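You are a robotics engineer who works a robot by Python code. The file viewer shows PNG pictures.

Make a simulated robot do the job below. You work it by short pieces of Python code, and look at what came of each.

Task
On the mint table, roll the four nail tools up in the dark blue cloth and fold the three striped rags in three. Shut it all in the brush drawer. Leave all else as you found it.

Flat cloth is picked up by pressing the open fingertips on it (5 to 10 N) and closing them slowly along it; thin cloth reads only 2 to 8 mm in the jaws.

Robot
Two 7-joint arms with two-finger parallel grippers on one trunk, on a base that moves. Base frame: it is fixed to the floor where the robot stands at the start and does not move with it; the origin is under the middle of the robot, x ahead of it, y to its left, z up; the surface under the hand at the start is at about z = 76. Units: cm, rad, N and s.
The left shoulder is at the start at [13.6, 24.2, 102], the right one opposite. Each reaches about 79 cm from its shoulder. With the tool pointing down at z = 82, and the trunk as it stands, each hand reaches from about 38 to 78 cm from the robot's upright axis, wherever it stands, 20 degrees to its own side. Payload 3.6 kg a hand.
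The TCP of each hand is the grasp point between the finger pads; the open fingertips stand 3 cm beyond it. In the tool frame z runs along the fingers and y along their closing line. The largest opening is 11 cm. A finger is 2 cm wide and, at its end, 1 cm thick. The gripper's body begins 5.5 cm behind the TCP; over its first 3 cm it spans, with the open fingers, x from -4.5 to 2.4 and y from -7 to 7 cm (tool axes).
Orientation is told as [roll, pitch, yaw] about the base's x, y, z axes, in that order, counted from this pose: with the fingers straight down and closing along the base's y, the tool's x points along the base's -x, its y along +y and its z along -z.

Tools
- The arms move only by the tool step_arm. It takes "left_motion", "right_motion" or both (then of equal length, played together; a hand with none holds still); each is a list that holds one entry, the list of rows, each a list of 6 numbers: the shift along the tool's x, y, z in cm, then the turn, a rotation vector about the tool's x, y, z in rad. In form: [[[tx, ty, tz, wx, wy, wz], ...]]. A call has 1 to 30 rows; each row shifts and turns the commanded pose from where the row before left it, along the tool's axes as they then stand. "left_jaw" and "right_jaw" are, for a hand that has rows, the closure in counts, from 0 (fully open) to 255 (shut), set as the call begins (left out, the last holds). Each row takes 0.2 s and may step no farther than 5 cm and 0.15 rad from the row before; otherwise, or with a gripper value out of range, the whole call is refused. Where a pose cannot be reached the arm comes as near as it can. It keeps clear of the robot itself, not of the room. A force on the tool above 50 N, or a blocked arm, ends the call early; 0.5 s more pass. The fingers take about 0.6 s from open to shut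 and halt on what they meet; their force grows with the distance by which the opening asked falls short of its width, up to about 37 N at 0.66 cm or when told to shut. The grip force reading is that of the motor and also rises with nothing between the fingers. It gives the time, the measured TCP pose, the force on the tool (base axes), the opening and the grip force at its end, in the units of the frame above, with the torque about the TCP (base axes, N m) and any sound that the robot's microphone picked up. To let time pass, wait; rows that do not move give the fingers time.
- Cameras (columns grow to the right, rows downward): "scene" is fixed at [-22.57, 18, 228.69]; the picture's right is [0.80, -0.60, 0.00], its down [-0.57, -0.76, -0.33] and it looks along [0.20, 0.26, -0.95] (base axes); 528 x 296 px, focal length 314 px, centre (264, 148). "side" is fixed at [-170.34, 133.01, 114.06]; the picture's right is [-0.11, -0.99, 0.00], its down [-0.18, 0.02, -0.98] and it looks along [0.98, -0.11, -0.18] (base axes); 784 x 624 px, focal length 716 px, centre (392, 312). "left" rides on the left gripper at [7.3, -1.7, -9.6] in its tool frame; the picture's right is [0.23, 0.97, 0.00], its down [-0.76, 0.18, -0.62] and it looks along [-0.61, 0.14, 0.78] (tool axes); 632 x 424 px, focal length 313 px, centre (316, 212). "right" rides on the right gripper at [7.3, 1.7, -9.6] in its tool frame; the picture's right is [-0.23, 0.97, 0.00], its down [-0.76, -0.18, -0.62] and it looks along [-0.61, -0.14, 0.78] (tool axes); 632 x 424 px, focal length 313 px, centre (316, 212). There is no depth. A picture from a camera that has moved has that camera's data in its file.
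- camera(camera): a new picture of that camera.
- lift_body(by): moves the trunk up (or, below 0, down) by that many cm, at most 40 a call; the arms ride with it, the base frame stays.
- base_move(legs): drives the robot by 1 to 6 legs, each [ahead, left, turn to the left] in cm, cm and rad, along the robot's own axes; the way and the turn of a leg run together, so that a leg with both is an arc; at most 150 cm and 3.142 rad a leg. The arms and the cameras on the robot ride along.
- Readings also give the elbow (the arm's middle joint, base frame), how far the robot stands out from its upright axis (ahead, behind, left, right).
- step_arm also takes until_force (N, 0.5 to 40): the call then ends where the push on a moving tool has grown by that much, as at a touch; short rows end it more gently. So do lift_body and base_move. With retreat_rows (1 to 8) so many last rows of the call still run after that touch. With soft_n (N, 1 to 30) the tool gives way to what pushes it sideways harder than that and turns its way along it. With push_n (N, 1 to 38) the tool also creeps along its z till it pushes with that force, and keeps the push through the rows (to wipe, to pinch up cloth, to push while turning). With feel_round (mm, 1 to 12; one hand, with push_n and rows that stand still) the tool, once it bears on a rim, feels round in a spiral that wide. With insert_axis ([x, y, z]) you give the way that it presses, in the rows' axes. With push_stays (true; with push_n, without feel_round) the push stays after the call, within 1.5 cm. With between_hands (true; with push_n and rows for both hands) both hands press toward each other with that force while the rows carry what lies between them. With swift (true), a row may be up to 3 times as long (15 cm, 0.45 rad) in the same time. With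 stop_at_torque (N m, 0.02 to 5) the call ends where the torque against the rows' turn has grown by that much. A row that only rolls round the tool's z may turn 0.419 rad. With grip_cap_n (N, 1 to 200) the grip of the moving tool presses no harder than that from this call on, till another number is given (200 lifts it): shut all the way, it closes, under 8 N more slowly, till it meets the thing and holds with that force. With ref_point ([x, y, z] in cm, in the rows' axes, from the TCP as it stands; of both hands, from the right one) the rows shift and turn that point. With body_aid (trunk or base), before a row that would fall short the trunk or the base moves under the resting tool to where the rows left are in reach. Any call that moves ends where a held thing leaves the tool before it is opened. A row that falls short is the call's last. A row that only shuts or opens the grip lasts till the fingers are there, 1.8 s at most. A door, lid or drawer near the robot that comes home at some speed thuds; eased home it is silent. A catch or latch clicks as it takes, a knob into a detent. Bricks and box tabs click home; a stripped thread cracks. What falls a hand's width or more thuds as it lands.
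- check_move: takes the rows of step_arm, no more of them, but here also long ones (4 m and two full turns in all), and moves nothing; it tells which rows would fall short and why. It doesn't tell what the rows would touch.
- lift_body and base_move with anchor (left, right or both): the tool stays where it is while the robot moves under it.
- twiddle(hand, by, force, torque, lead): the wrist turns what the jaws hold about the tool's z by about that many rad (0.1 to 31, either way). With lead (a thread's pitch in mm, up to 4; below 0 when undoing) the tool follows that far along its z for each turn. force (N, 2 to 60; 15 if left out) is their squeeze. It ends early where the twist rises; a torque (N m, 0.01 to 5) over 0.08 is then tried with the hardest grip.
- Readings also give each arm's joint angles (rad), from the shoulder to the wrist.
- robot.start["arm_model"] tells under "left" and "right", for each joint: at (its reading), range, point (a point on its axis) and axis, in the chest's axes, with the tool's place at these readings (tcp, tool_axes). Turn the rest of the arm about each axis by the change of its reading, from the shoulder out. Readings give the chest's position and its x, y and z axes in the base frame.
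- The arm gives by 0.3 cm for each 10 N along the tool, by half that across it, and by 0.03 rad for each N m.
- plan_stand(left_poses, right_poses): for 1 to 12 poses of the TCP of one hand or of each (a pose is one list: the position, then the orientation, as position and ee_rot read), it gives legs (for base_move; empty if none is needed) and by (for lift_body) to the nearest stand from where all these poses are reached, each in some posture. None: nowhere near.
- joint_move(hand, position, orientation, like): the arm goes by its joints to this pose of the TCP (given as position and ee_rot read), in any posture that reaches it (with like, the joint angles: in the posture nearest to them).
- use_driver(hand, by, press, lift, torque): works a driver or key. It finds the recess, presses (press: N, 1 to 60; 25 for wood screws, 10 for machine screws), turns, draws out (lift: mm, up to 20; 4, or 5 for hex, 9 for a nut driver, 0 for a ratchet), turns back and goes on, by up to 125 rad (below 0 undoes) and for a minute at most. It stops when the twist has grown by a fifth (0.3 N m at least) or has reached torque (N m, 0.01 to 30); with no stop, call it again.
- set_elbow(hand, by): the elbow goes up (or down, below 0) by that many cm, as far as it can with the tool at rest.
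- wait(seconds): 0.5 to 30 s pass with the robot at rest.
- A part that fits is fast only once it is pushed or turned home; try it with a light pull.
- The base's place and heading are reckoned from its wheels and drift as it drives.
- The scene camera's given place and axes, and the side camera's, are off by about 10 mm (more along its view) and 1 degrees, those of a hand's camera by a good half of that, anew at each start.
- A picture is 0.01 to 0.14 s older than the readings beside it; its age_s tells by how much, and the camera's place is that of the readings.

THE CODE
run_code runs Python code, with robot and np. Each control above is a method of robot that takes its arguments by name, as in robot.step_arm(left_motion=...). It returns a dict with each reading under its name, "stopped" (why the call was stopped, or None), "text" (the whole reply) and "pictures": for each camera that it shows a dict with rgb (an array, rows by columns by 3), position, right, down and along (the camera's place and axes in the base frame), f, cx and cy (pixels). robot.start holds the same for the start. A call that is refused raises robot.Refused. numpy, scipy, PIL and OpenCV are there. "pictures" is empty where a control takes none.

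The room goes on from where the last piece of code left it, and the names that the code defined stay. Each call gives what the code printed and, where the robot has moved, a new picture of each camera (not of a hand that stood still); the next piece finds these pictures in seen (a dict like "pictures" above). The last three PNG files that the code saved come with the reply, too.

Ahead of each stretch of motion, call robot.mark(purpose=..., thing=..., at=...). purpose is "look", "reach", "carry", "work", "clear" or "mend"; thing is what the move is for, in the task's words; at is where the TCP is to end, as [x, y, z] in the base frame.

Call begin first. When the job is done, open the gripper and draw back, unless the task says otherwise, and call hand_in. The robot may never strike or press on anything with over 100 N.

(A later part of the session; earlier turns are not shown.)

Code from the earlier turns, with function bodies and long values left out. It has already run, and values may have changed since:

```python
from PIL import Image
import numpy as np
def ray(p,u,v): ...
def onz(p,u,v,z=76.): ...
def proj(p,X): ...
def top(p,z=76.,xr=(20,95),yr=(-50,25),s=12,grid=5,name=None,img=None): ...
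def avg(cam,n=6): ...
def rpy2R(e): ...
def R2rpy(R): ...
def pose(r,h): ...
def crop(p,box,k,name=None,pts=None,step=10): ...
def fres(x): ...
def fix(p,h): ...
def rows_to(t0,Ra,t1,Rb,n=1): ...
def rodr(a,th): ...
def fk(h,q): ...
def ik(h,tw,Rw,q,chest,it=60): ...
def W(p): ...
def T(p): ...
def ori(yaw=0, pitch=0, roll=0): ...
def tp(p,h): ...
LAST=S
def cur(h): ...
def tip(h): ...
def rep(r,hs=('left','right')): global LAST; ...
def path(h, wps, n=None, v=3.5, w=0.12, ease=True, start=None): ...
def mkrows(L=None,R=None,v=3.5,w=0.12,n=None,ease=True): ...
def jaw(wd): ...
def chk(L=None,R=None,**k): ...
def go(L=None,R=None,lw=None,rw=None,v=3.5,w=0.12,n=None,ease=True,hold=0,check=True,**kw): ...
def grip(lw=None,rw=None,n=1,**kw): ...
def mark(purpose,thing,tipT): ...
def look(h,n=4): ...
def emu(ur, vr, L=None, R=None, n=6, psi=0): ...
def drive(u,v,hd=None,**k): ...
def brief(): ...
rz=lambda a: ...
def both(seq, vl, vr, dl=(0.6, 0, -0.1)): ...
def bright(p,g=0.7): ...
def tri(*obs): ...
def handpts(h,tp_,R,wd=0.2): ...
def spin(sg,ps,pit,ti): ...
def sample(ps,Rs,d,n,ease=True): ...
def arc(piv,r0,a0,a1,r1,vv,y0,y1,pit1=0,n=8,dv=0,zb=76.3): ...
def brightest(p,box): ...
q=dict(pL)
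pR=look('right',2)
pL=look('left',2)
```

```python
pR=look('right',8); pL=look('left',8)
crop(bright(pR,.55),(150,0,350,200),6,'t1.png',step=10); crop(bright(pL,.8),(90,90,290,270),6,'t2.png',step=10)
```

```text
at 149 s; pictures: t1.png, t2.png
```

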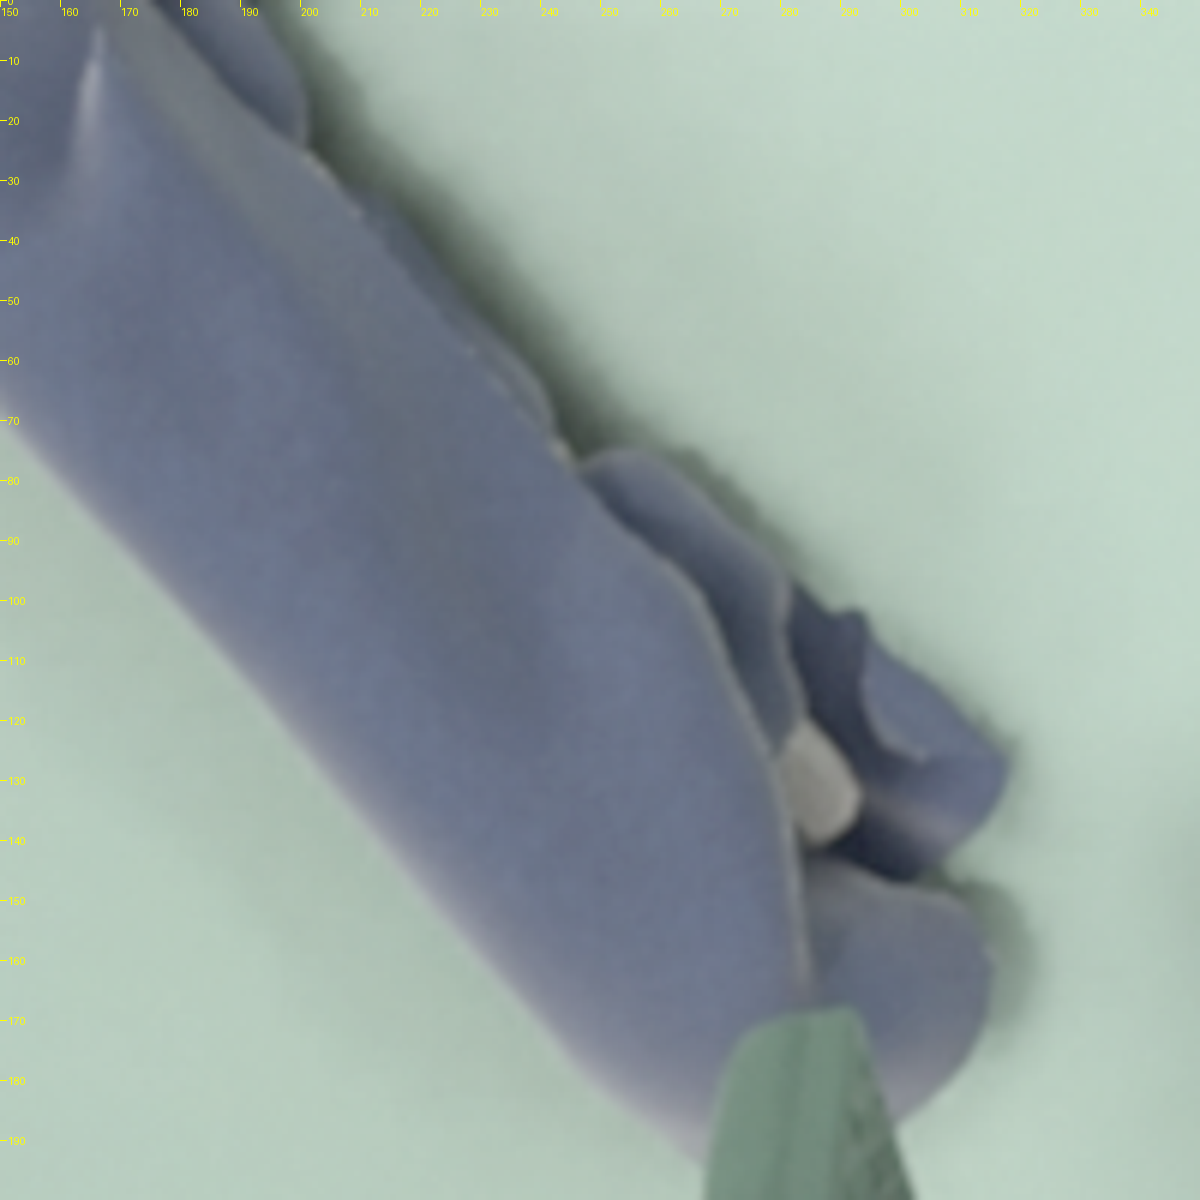

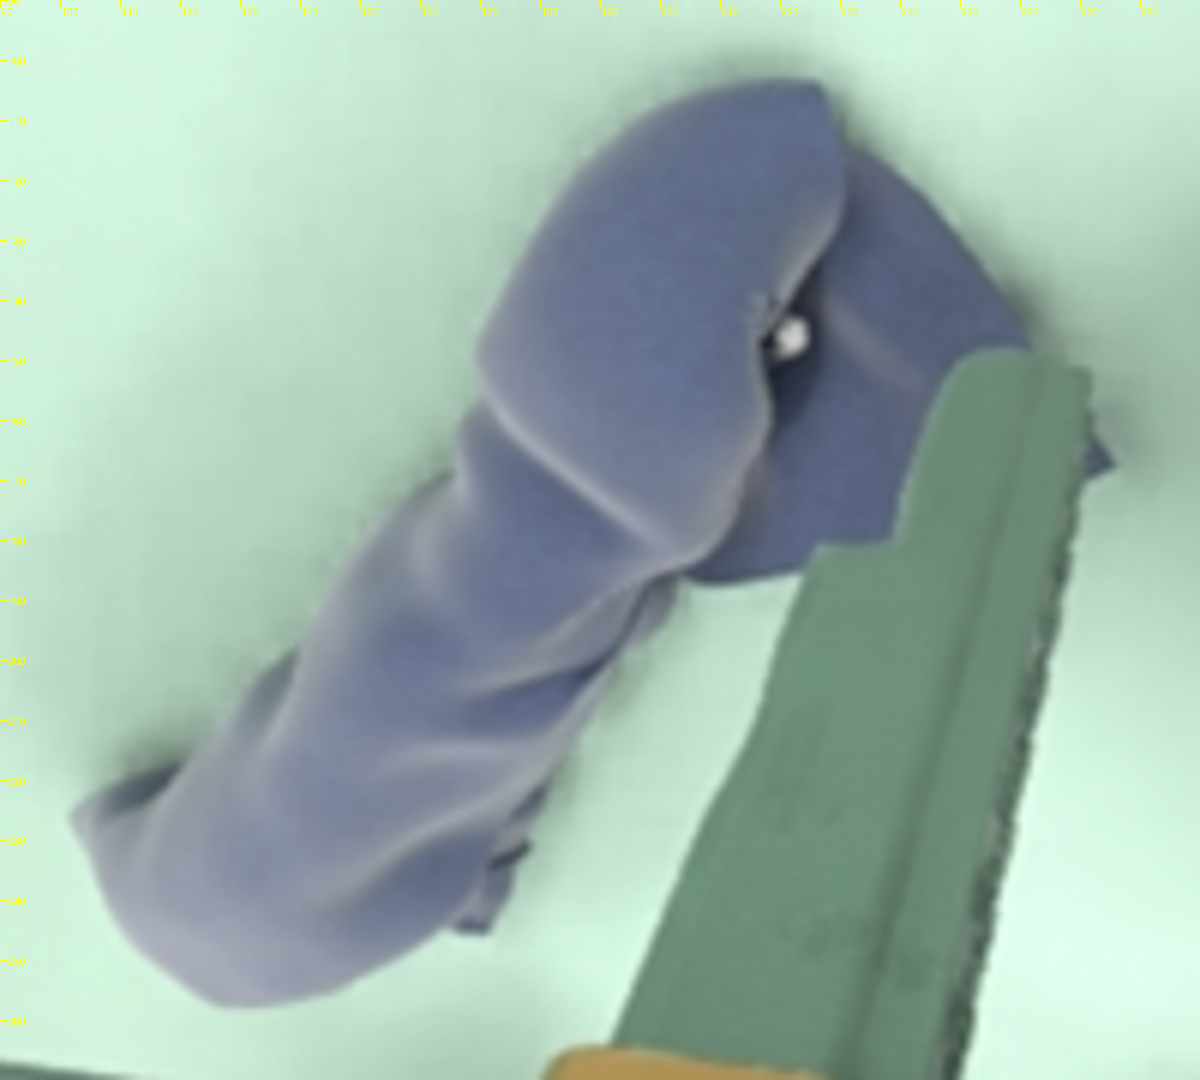

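```python
pR1,pL1=pR,pL
go(R=[([60.3,0.8,80.5],ori(-np.pi/2))],L=[([60.3,19,81.5],ori(-np.pi/2))],rw=1.9,lw=4,v=1.6)
pR=look('right',8); pL=look('left',8)
crop(bright(pR,.55),(230,40,430,220),6,'t1.png',step=10); crop(bright(pL,.8),(210,80,430,280),6,'t2.png',step=10)
```

```text
t=150.6 stopped=None
 left: tcp[60.29, 19.01, 84.55] tip[60.29, 19.0, 81.55] rpy[0.0, -0.0, -1.58] F[-0.2, -0.3, -0.2] w=4.06 gf=0.1 q[2.3, 0.5, -1.9, 1.9, 2.2, -1.5, 0.2]
 right: tcp[60.34, 0.75, 83.51] tip[60.32, 0.74, 80.51] rpy[-0.0, -0.0, -1.57] F[0.1, 0.5, -0.1] w=1.89 gf=0.1 q[2.3, 0.4, -2.0, 1.8, -1.7, 1.5, -0.6]
 {"left joints allow a turn about the tool's z of": [4.014, -3.316], "right joints allow a turn about the tool's z of": [3.665, -2.269]}
at 151 s; pictures: scene, right, left, side, t1.png, t2.png
```

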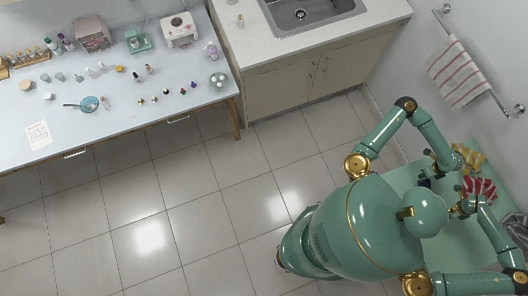

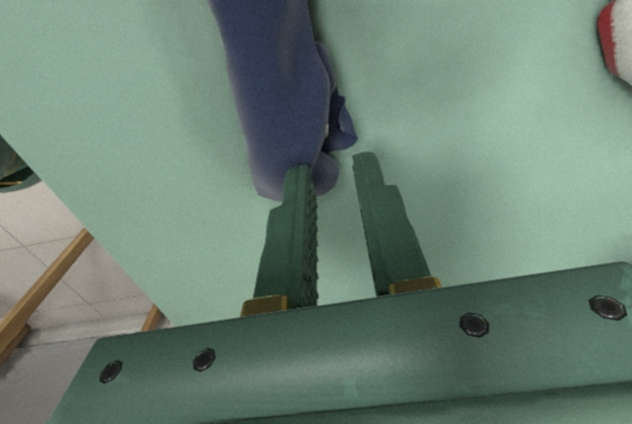

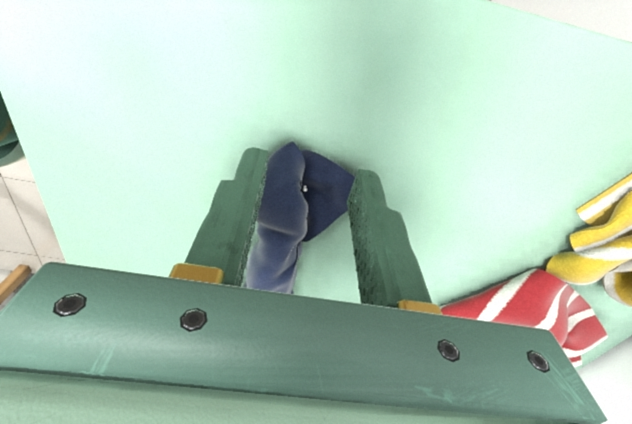

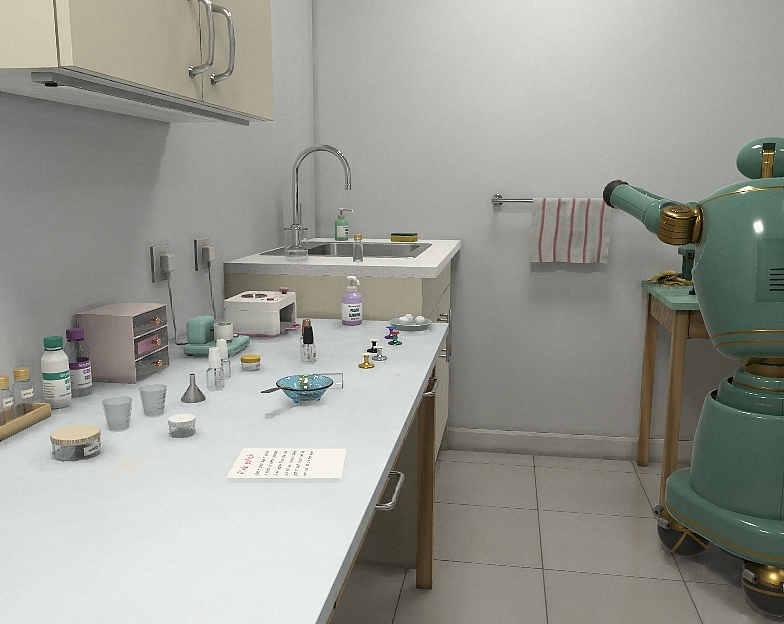

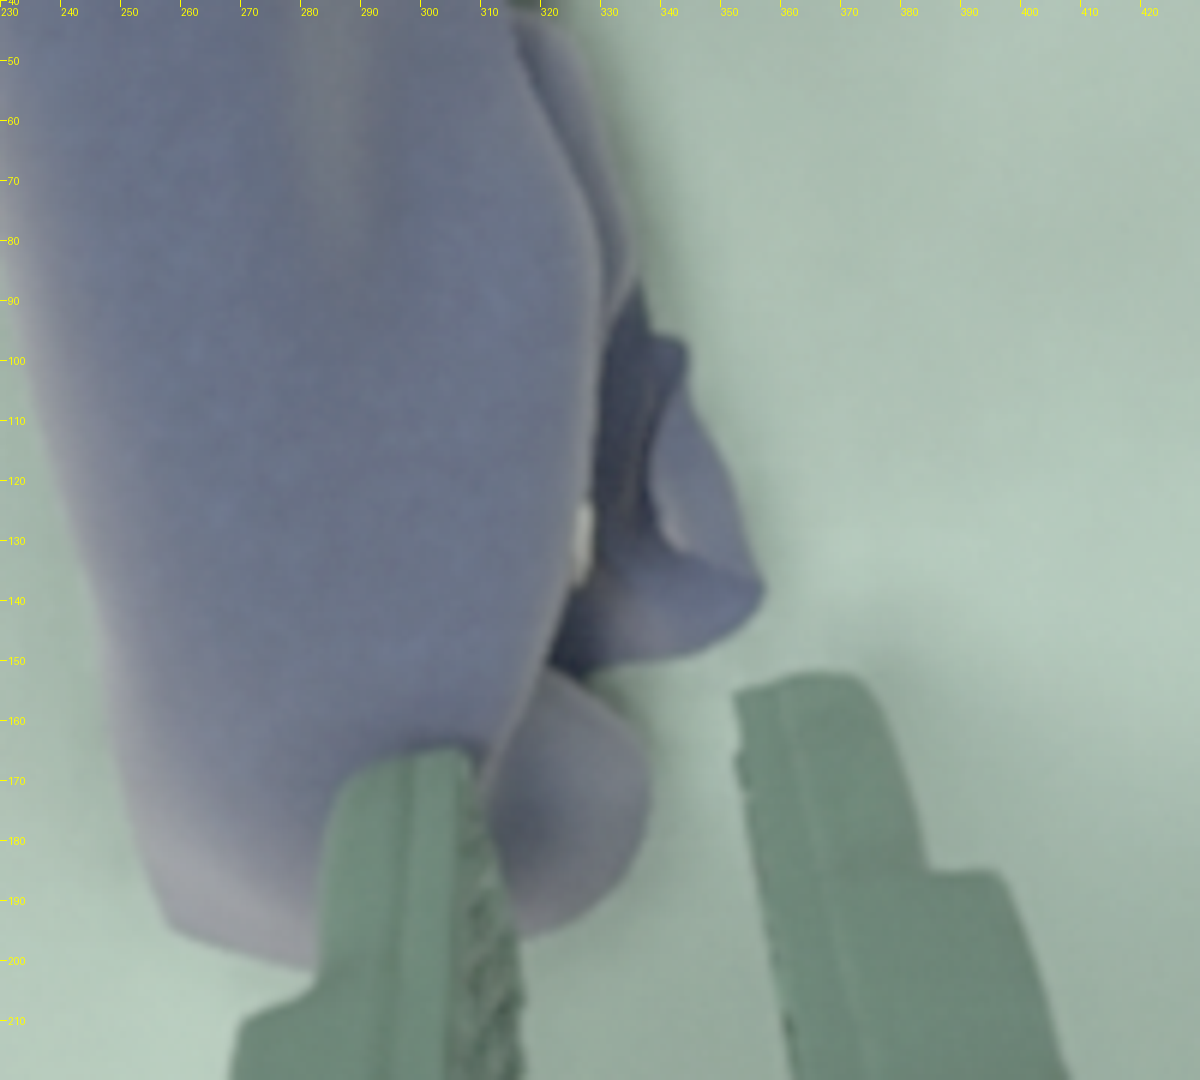

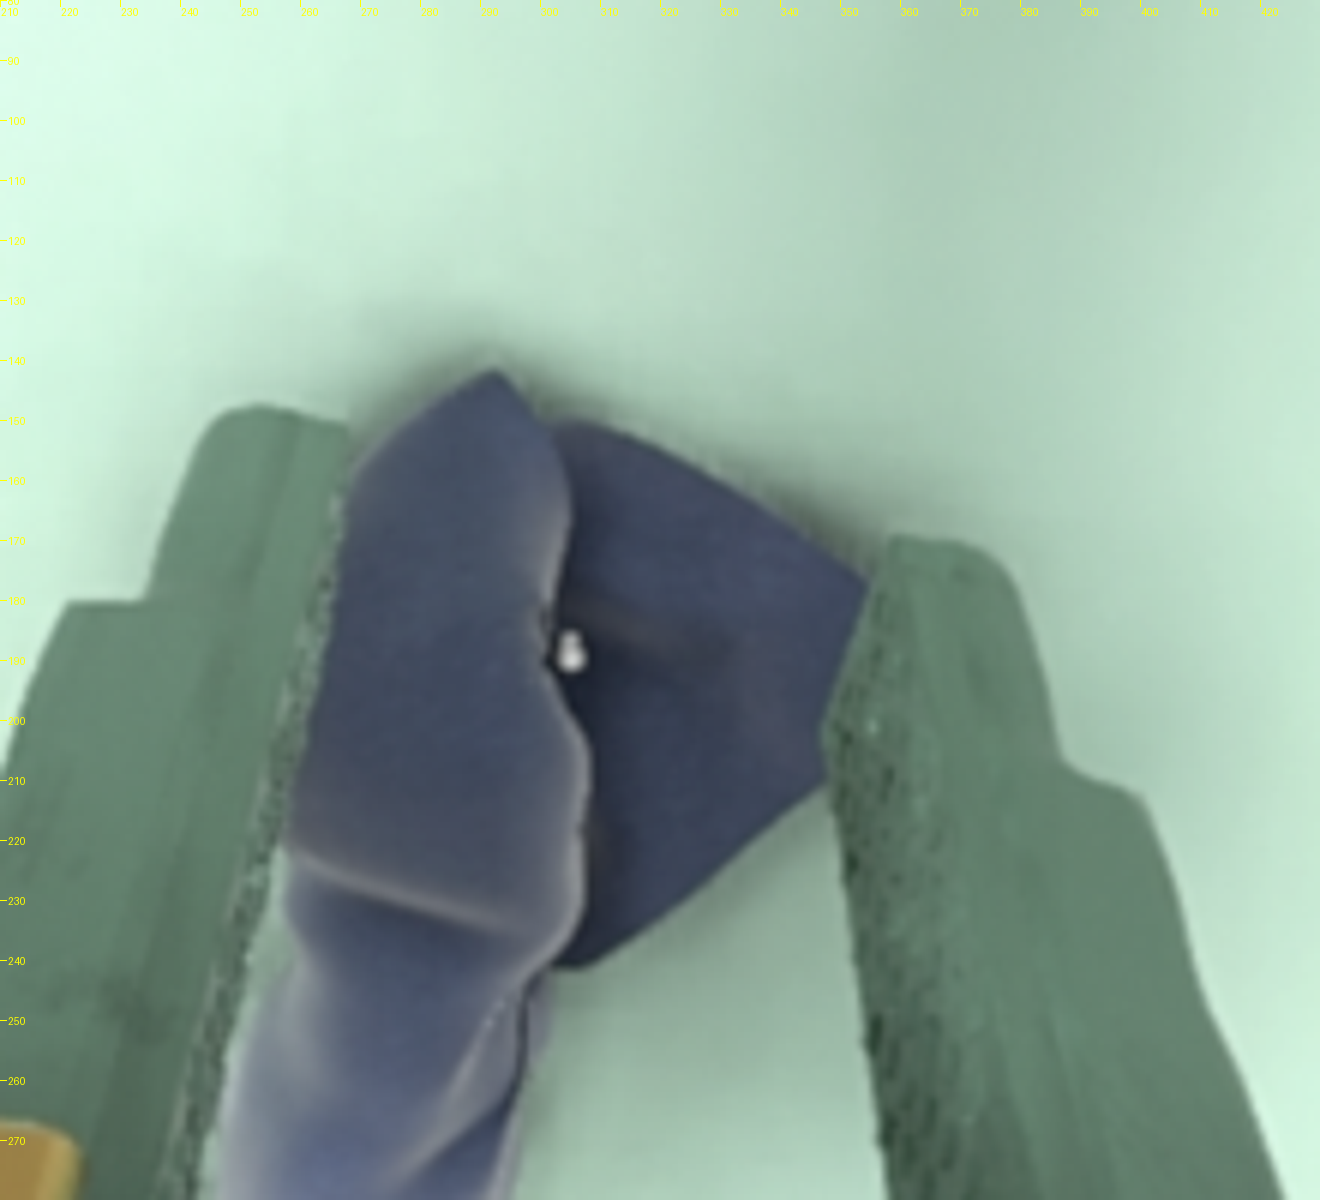

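```python
print('ball',tri((pL1,222,146.5),(pL,305,188.5)))
print('butt far corner',tri((pR1,293,133),(pR,328.5,135)))
print('corner fold',tri((pR1,318,127),(pR,357.5,138)))
print('left tube end',tri((pL1,227,104),(pL,292.5,141.5)))
print('left tail corner',onz(pL1,276,167.5,76.3))
for z in (76.7,77.2,77.7): print(z,onz(pR1,286,131,z).round(2),onz(pR,328.5,131,z).round(2))
```

```text
ball (array([60.56, 16.02, 78.16]), [0.12, 0.12])
butt far corner (array([60.52,  1.3 , 77.36]), [0.03, 0.03])
corner fold (array([61.97,  0.41, 76.73]), [0.08, 0.08])
left tube end (array([59.31, 18.38, 76.99]), [0.11, 0.11])
left tail corner [65.12944345 15.75397479 76.3       ]
76.7 [60.    1.48 76.7 ] [60.54  1.25 76.7 ]
77.2 [60.17  1.63 77.2 ] [60.57  1.47 77.2 ]
77.7 [60.34  1.77 77.7 ] [60.6   1.69 77.7 ]
at 151 s; pictures: none, as the robot has not moved
```

```python
mark('mend','white nail tool caught in the cloth',[60.5,1.5,77.9])
go(L=[([59.8,18,79.5],None),([59.7,17.7,77.6],None),([59.7,17.7,76.55],None)],R=[([62.6,1.4,79.8],None),([62.6,1.5,78.15],None),([60.45,1.5,78.1],None)],lw=4.5,rw=0,v=1.1,grip_cap_n=25)
grip(lw=4.5,n=2,push_n=5)
grip(lw=0,push_n=5,n=12)
pR=look('right',3); pL=look('left',3)
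crop(bright(pR,.55),(230,40,430,220),6,'t1.png',step=10); crop(bright(pL,.8),(210,80,430,280),5,'t2.png',step=10)
```

```text
t=152.2 stopped=None
 left: tcp[59.69, 17.71, 79.55] tip[59.68, 17.71, 76.55] rpy[-0.0, -0.0, -1.58] F[0.3, -0.2, 0.4] w=4.46 gf=0.0 q[2.1, 0.5, -2.0, 1.9, 2.1, -1.5, 0.2]
 right: tcp[60.47, 1.61, 81.12] tip[60.48, 1.59, 78.12] rpy[0.0, -0.0, -1.57] F[0.4, 0.0, 0.0] w=0.0 gf=0.0 q[2.2, 0.3, -2.0, 1.8, -1.8, 1.4, -0.6]
 {"left joints allow a turn about the tool's z of": [3.84, -3.142], "right joints allow a turn about the tool's z of": [4.189, -2.269]}
t=153.3 stopped=None
 left: tcp[59.64, 17.63, 79.32] tip[59.65, 17.62, 76.32] rpy[0.0, -0.0, -1.58] F[-0.7, 0.9, 3.8] w=4.43 gf=0.2 q[2.1, 0.5, -2.0, 1.9, 2.1, -1.5, 0.2]
 {'left_mean force': [-0.17, -0.19, 1.51], 'right_mean force': [0.21, -0.17, -0.01], "left joints allow a turn about the tool's z of": [3.491, -3.142]}
t=157.3 stopped=None
 left: tcp[59.64, 17.64, 79.32] tip[59.63, 17.64, 76.32] rpy[-0.0, 0.0, -1.57] F[0.4, 0.6, 6.9] w=0.31 gf=23.1 q[2.1, 0.5, -2.0, 1.9, 2.1, -1.5, 0.2]
 {'left_mean force': [0.66, 0.19, 4.99], 'right_mean force': [0.23, -0.15, 0.02], "left joints allow a turn about the tool's z of": [3.491, -3.142]}
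at 157 s; pictures: scene, right, left, side, t1.png, t2.png
```

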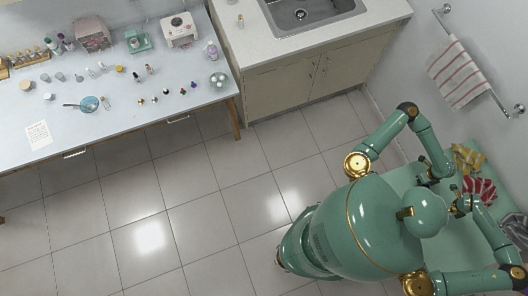

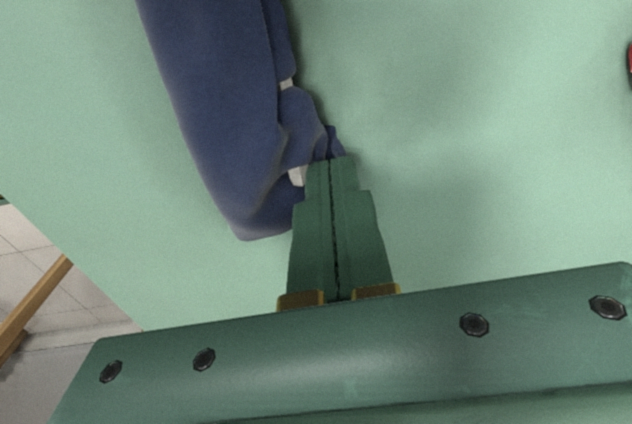

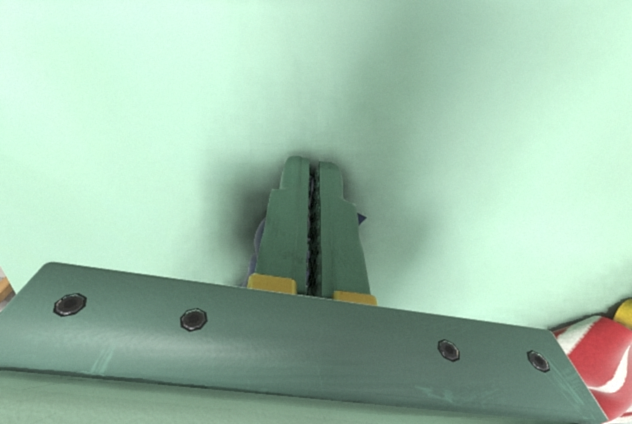

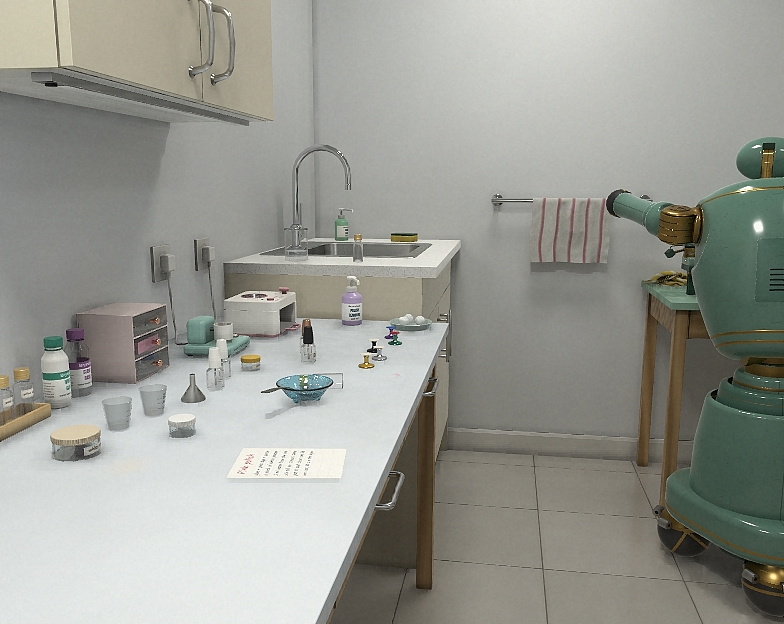

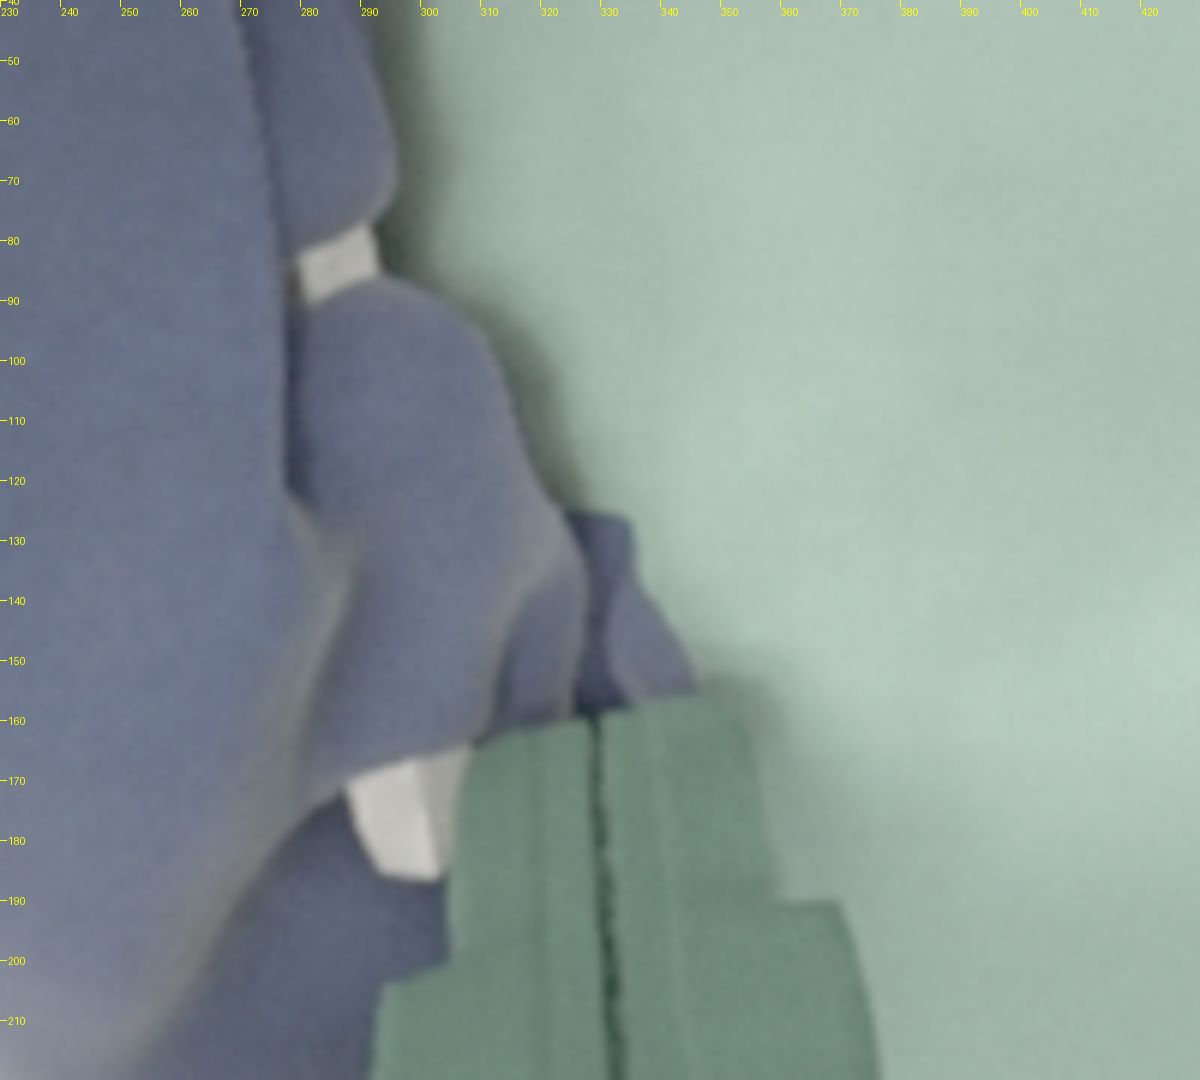

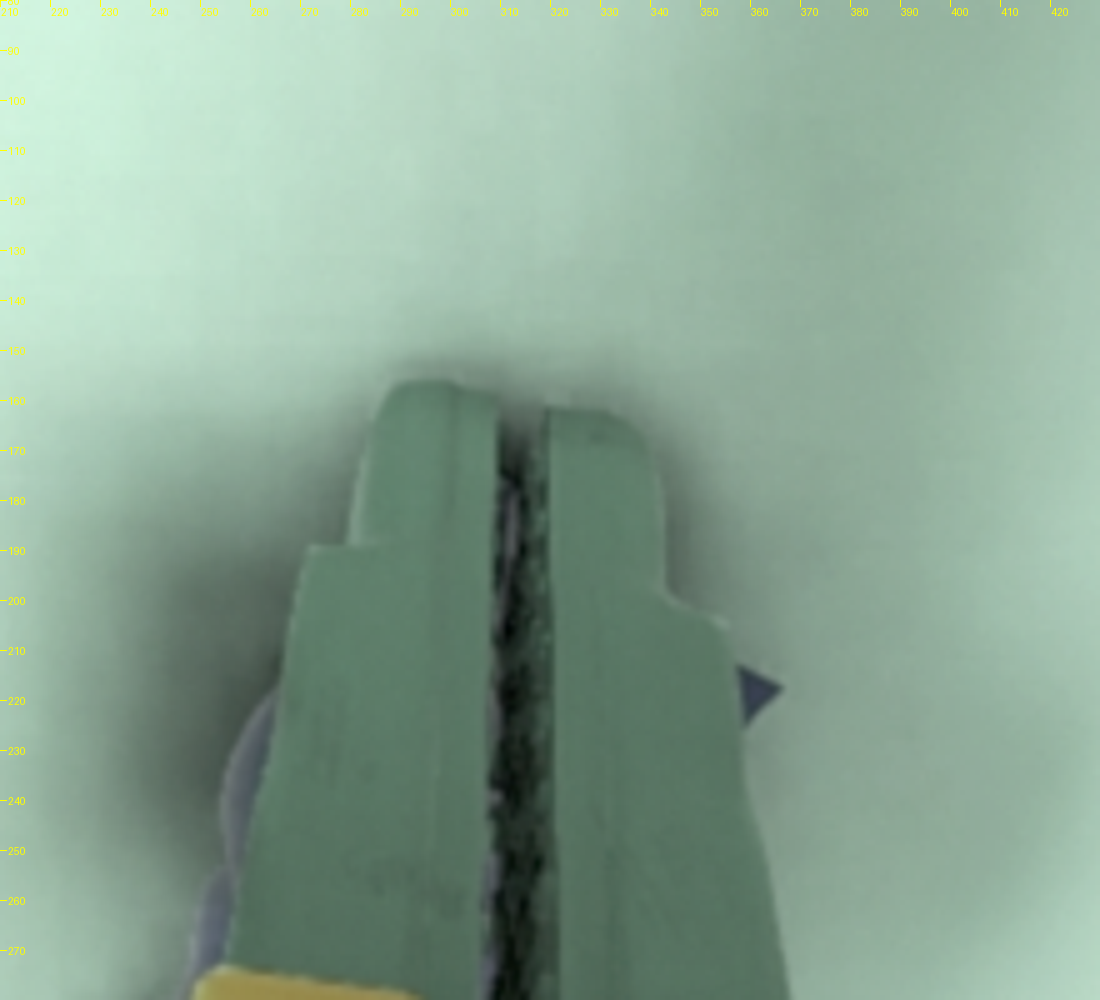

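```python
pR1=pR
for z in(77.3,77.8,78.3): print(z,onz(pR,298,186,z).round(2),onz(pR,298,166,z).round(2),onz(pR,286,84,z).round(2))
go(R=[([60.4,1.0,79.4],None),([59.2,0.4,80],None)],v=.8,ease=False)
grip(rw=1.9)
pR=look('right',3); crop(bright(pR,.55),(230,20,430,200),6,'t1.png',step=10)
```

```text
77.3 [58.77  0.88 77.3 ] [59.08  1.99 77.3 ] [59.63  5.75 77.3 ]
77.8 [58.88  1.2  77.8 ] [59.18  2.27 77.8 ] [59.71  5.89 77.8 ]
78.3 [59.    1.52 78.3 ] [59.28  2.55 78.3 ] [59.79  6.02 78.3 ]
t=158.6 stopped=None
 right: tcp[59.15, 0.38, 82.98] tip[59.16, 0.37, 79.98] rpy[0.0, -0.0, -1.57] F[0.1, -0.2, 0.2] w=0.0 gf=0.1 q[2.3, 0.4, -2.0, 1.9, -1.8, 1.4, -0.6]
 {"right joints allow a turn about the tool's z of": [3.665, -2.443]}
t=159.1 stopped=None
 right: tcp[59.19, 0.38, 82.94] tip[59.17, 0.38, 79.94] rpy[-0.01, -0.0, -1.57] F[0.4, 0.0, 0.1] w=1.89 gf=0.0 q[2.3, 0.4, -2.0, 1.9, -1.7, 1.5, -0.6]
 {'left_mean force': [0.81, -0.02, 6.55], 'right_mean force': [0.18, 0.05, 0.09], "right joints allow a turn about the tool's z of": [3.665, -2.443]}
at 159 s; pictures: scene, right, side, t1.png
```

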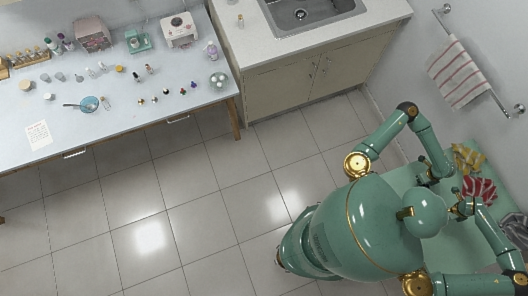

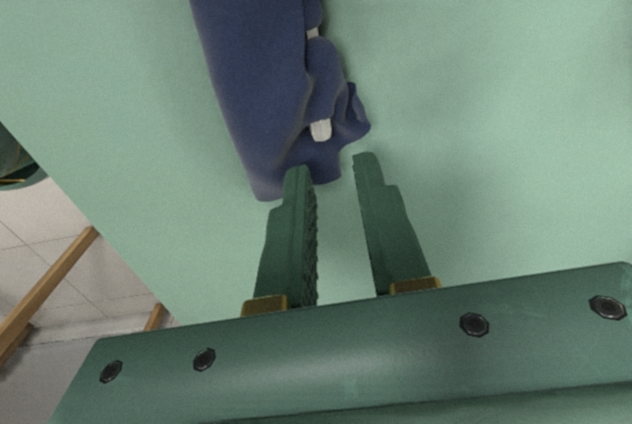

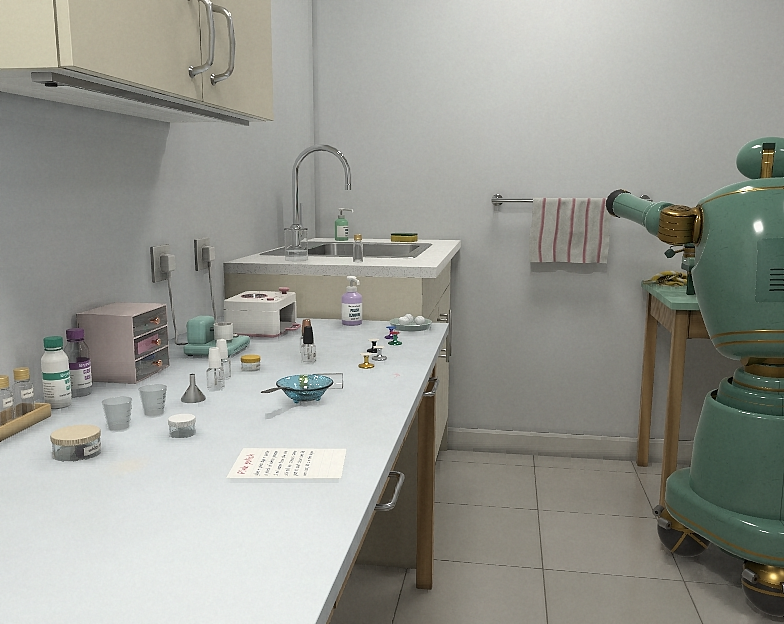

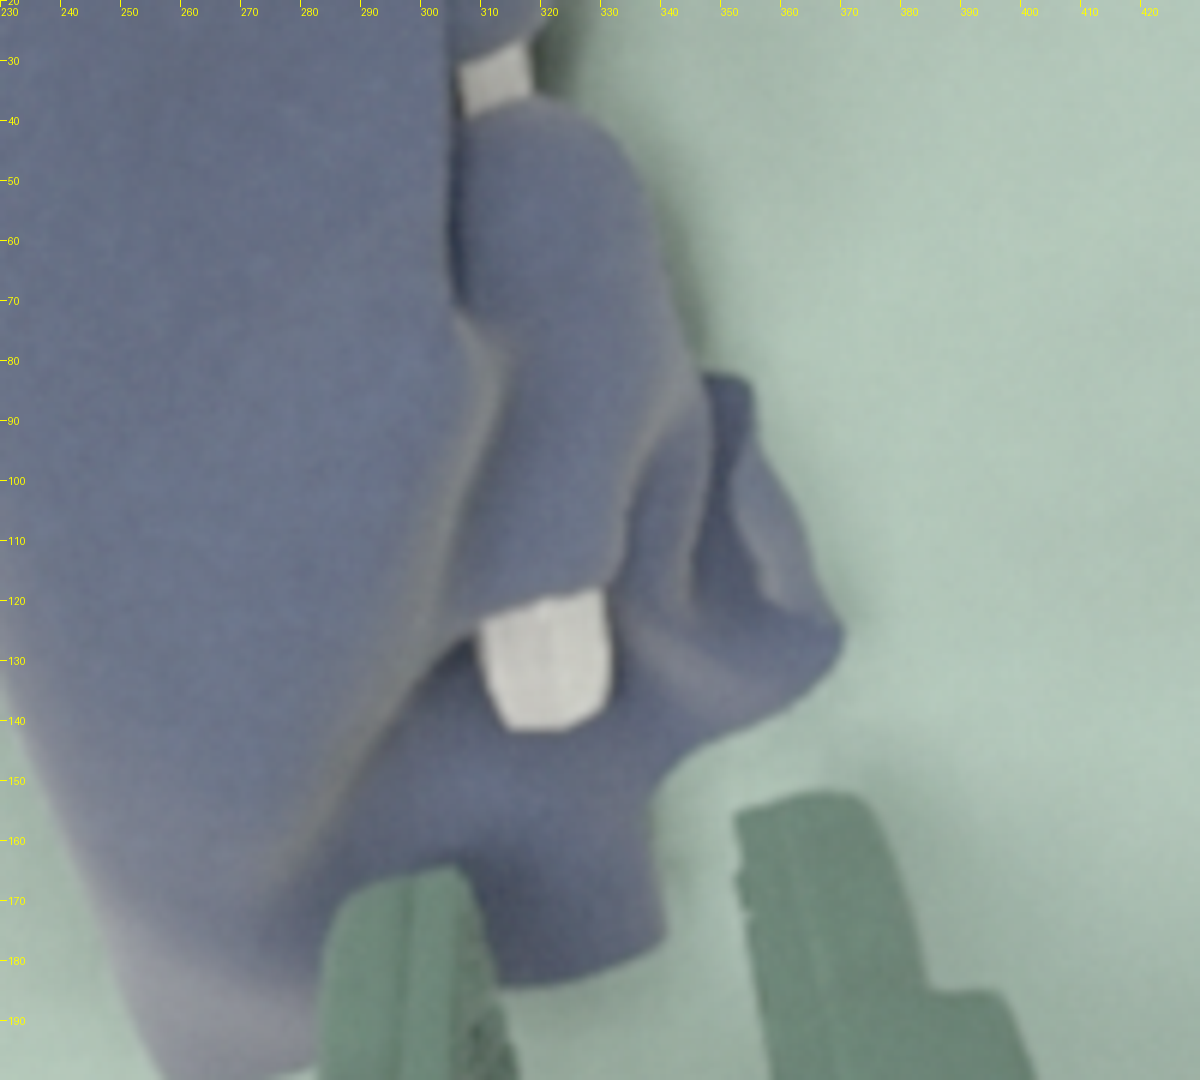

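```python
A=tri((pR1,299,186.5),(pR,321,142)); B=tri((pR1,298,166.5),(pR,320,120.5)); C=tri((pR1,286,84),(pR,312.5,33)); print(A,B,C)
u0=(A[0][0]+B[0][0])/2; zt=max(77.0,min(A[0][2],B[0][2])-.9)
go(R=[([u0,B[0][1]-1.05,78.5],ori(-np.pi/2-.1)),([u0,B[0][1]-1.05,zt],None)],v=.7,ease=False,until_force=3)
pR=look('right',3); crop(bright(pR,.55),(230,60,430,240),6,'t1.png',step=10)
```

```text
(array([58.94,  1.13, 77.78]), [0.03, 0.03]) (array([59.16,  2.17, 77.68]), [0.0, 0.0]) (array([59.69,  5.84, 77.64]), [0.01, 0.01])
t=160.8 stopped=None
 right: tcp[59.06, 1.1, 80.07] tip[59.08, 1.1, 77.07] rpy[0.01, 0.0, -1.67] F[-0.1, -0.1, 2.4] w=1.89 gf=0.1 q[2.2, 0.4, -2.0, 1.9, -1.8, 1.4, -0.4]
 {"right joints allow a turn about the tool's z of": [4.014, -2.618]}
at 162 s; pictures: scene, right, side, t1.png
```

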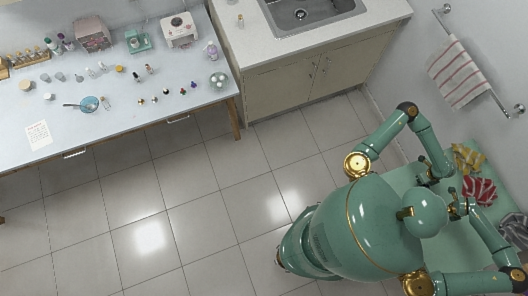

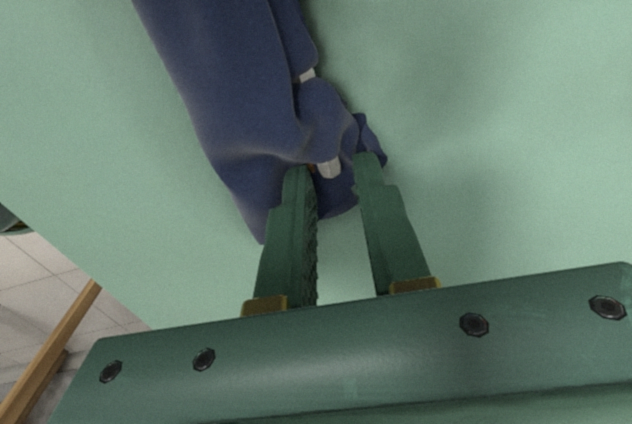

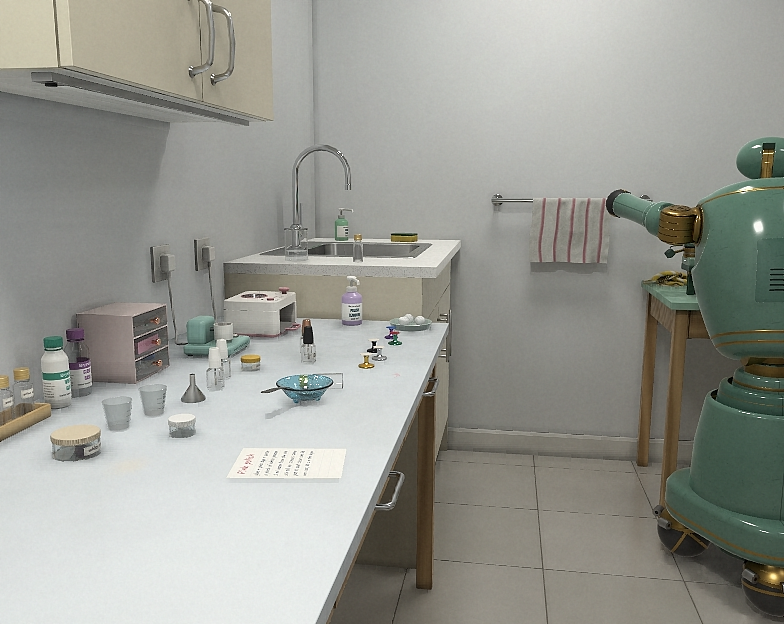

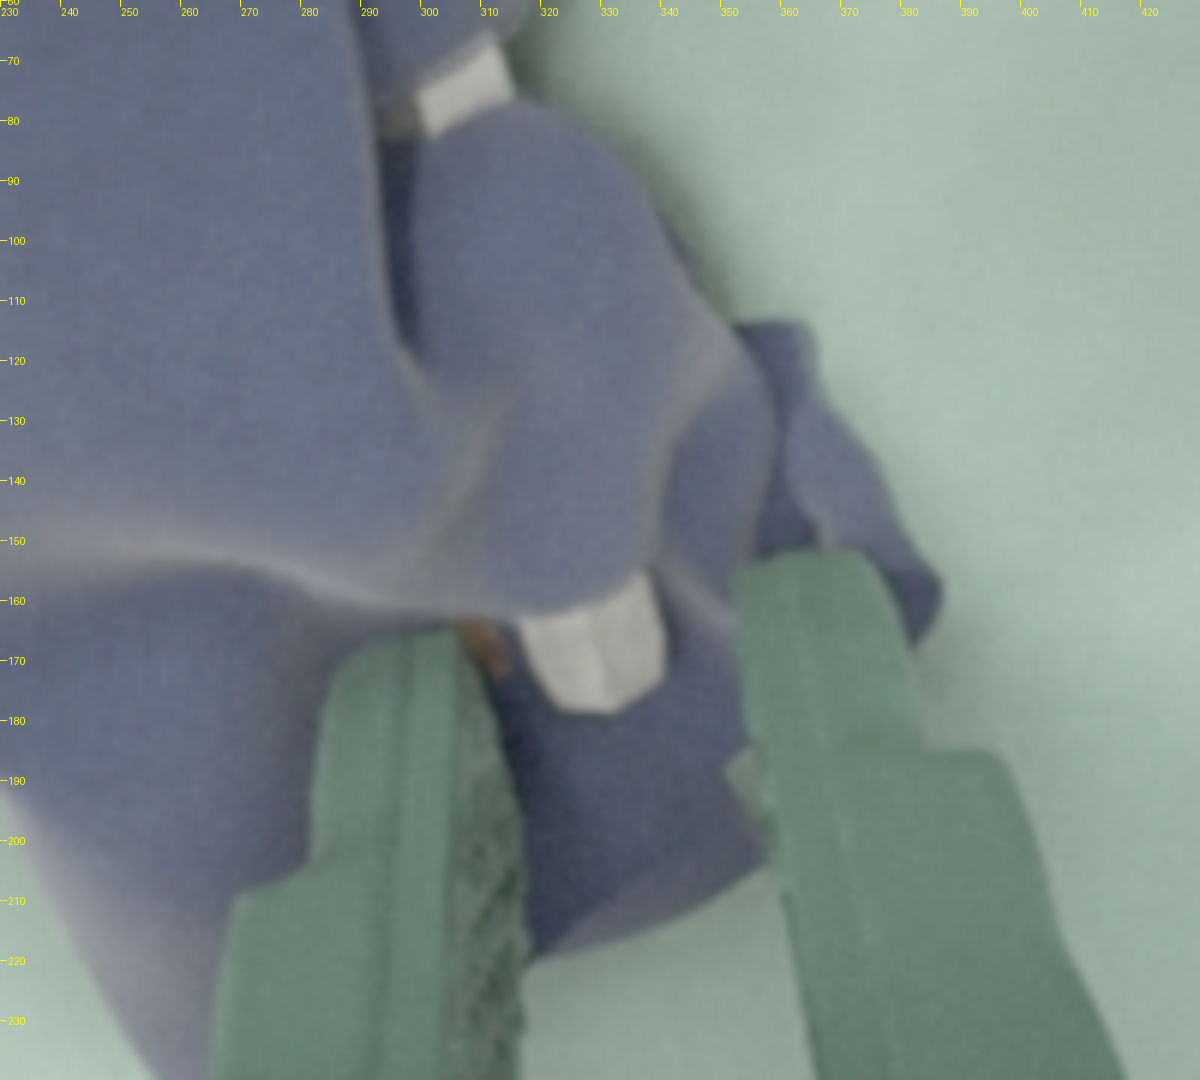

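```python
grip(rw=0,grip_cap_n=15)
pR=look('right',1); crop(bright(pR,.55),(230,60,430,240),5,'t1.png',step=10)
if LAST['right_grip_width']>.6:
    go(R=[(tip('right')+[-.3,-3,.25],None)],v=.5,ease=False,until_force=10)
    pR=look('right',1); crop(bright(pR,.55),(200,0,430,240),5,'t2.png',step=10)
```

```text
t=163.1 stopped=None
 right: tcp[58.95, 1.14, 80.25] tip[58.97, 1.15, 77.25] rpy[0.01, 0.0, -1.67] F[0.1, 0.2, 20.8] w=0.15 gf=18.2 q[2.2, 0.4, -2.0, 1.9, -1.8, 1.4, -0.4]
 {'left_mean force': [0.99, -0.12, 6.04], 'right_mean force': [-0.24, -0.31, 4.82], "right joints allow a turn about the tool's z of": [4.014, -2.618]}
at 164 s; pictures: scene, right, side, t1.png
```

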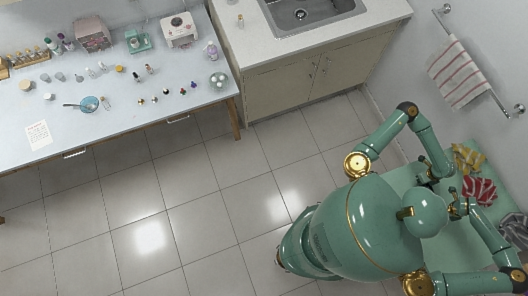

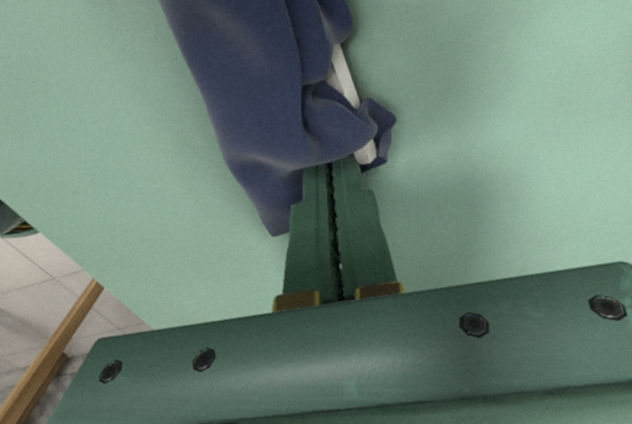

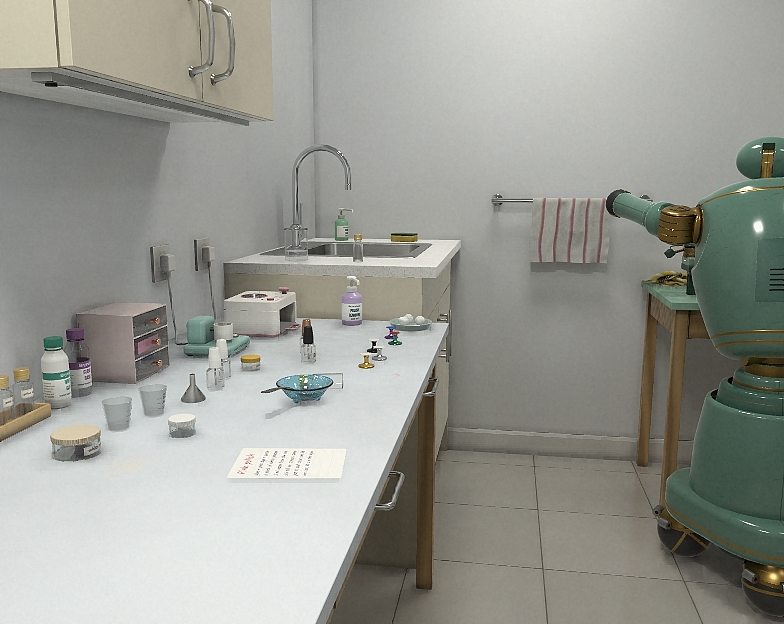

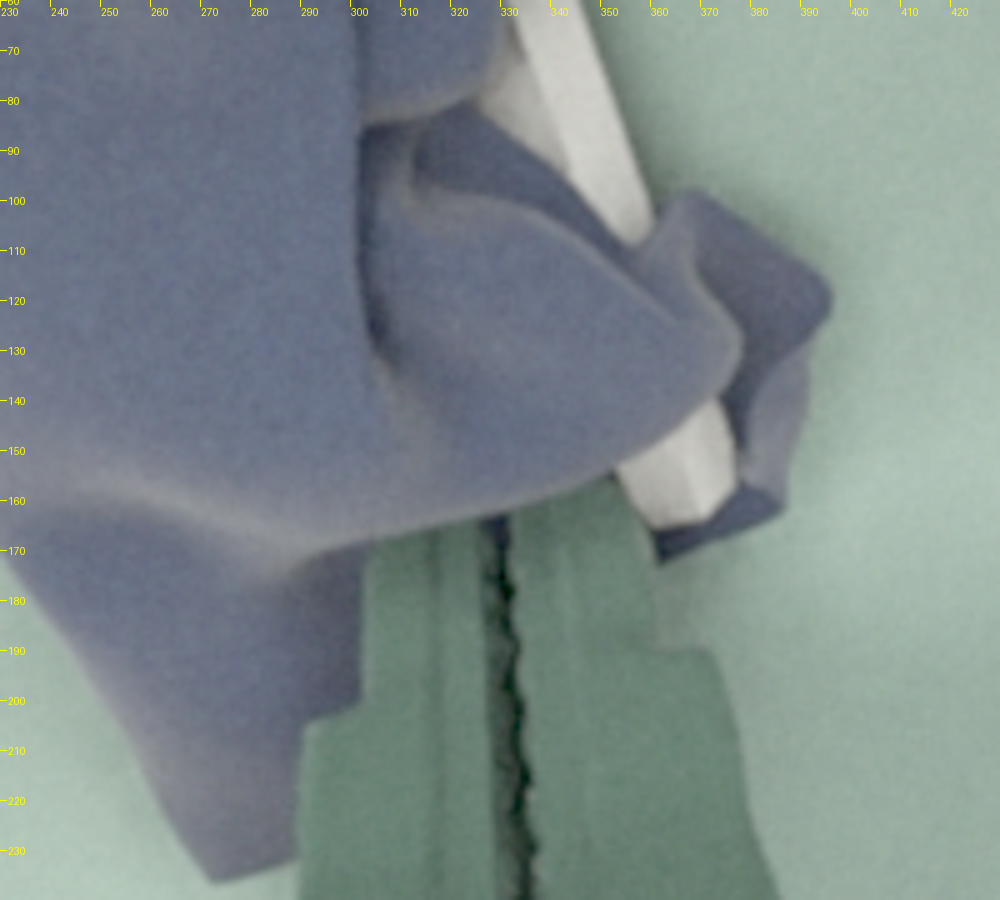

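```python
pR1=pR
print(onz(pR,345,75,77).round(2),onz(pR,367,160,77).round(2))
go(R=[(tip('right')+[0,0,.6],None)],n=1,rw=1.9,hold=1,check=False)
go(R=[([59.4,1.3,79.5],None),([60.6,2.6,80],None)],v=1,ease=False)
pR=look('right',3); crop(bright(pR,.55),(230,0,430,200),6,'t1.png',step=10)
top(bright(pR,.6),76.9,(52,68),(-6,12),s=50,grid=1,name='t2.png')
```

```text
[61.08  5.13 77.  ] [61.    1.28 77.  ]
t=166.9 stopped=None
 right: tcp[59.04, 1.25, 80.94] tip[59.08, 1.28, 77.94] rpy[0.01, 0.01, -1.67] F[-0.0, 0.1, 0.1] w=1.86 gf=0.1 q[2.2, 0.4, -2.0, 1.9, -1.8, 1.4, -0.4]
 {"right joints allow a turn about the tool's z of": [4.014, -2.443]}
t=168.2 stopped=None
 right: tcp[60.64, 2.59, 82.97] tip[60.67, 2.61, 79.97] rpy[0.01, 0.01, -1.67] F[0.2, 0.1, 0.1] w=1.86 gf=0.0 q[2.2, 0.3, -2.0, 1.8, -1.7, 1.5, -0.5]
 {"right joints allow a turn about the tool's z of": [4.014, -2.443]}
at 168 s; pictures: scene, right, side, t1.png, t2.png
```

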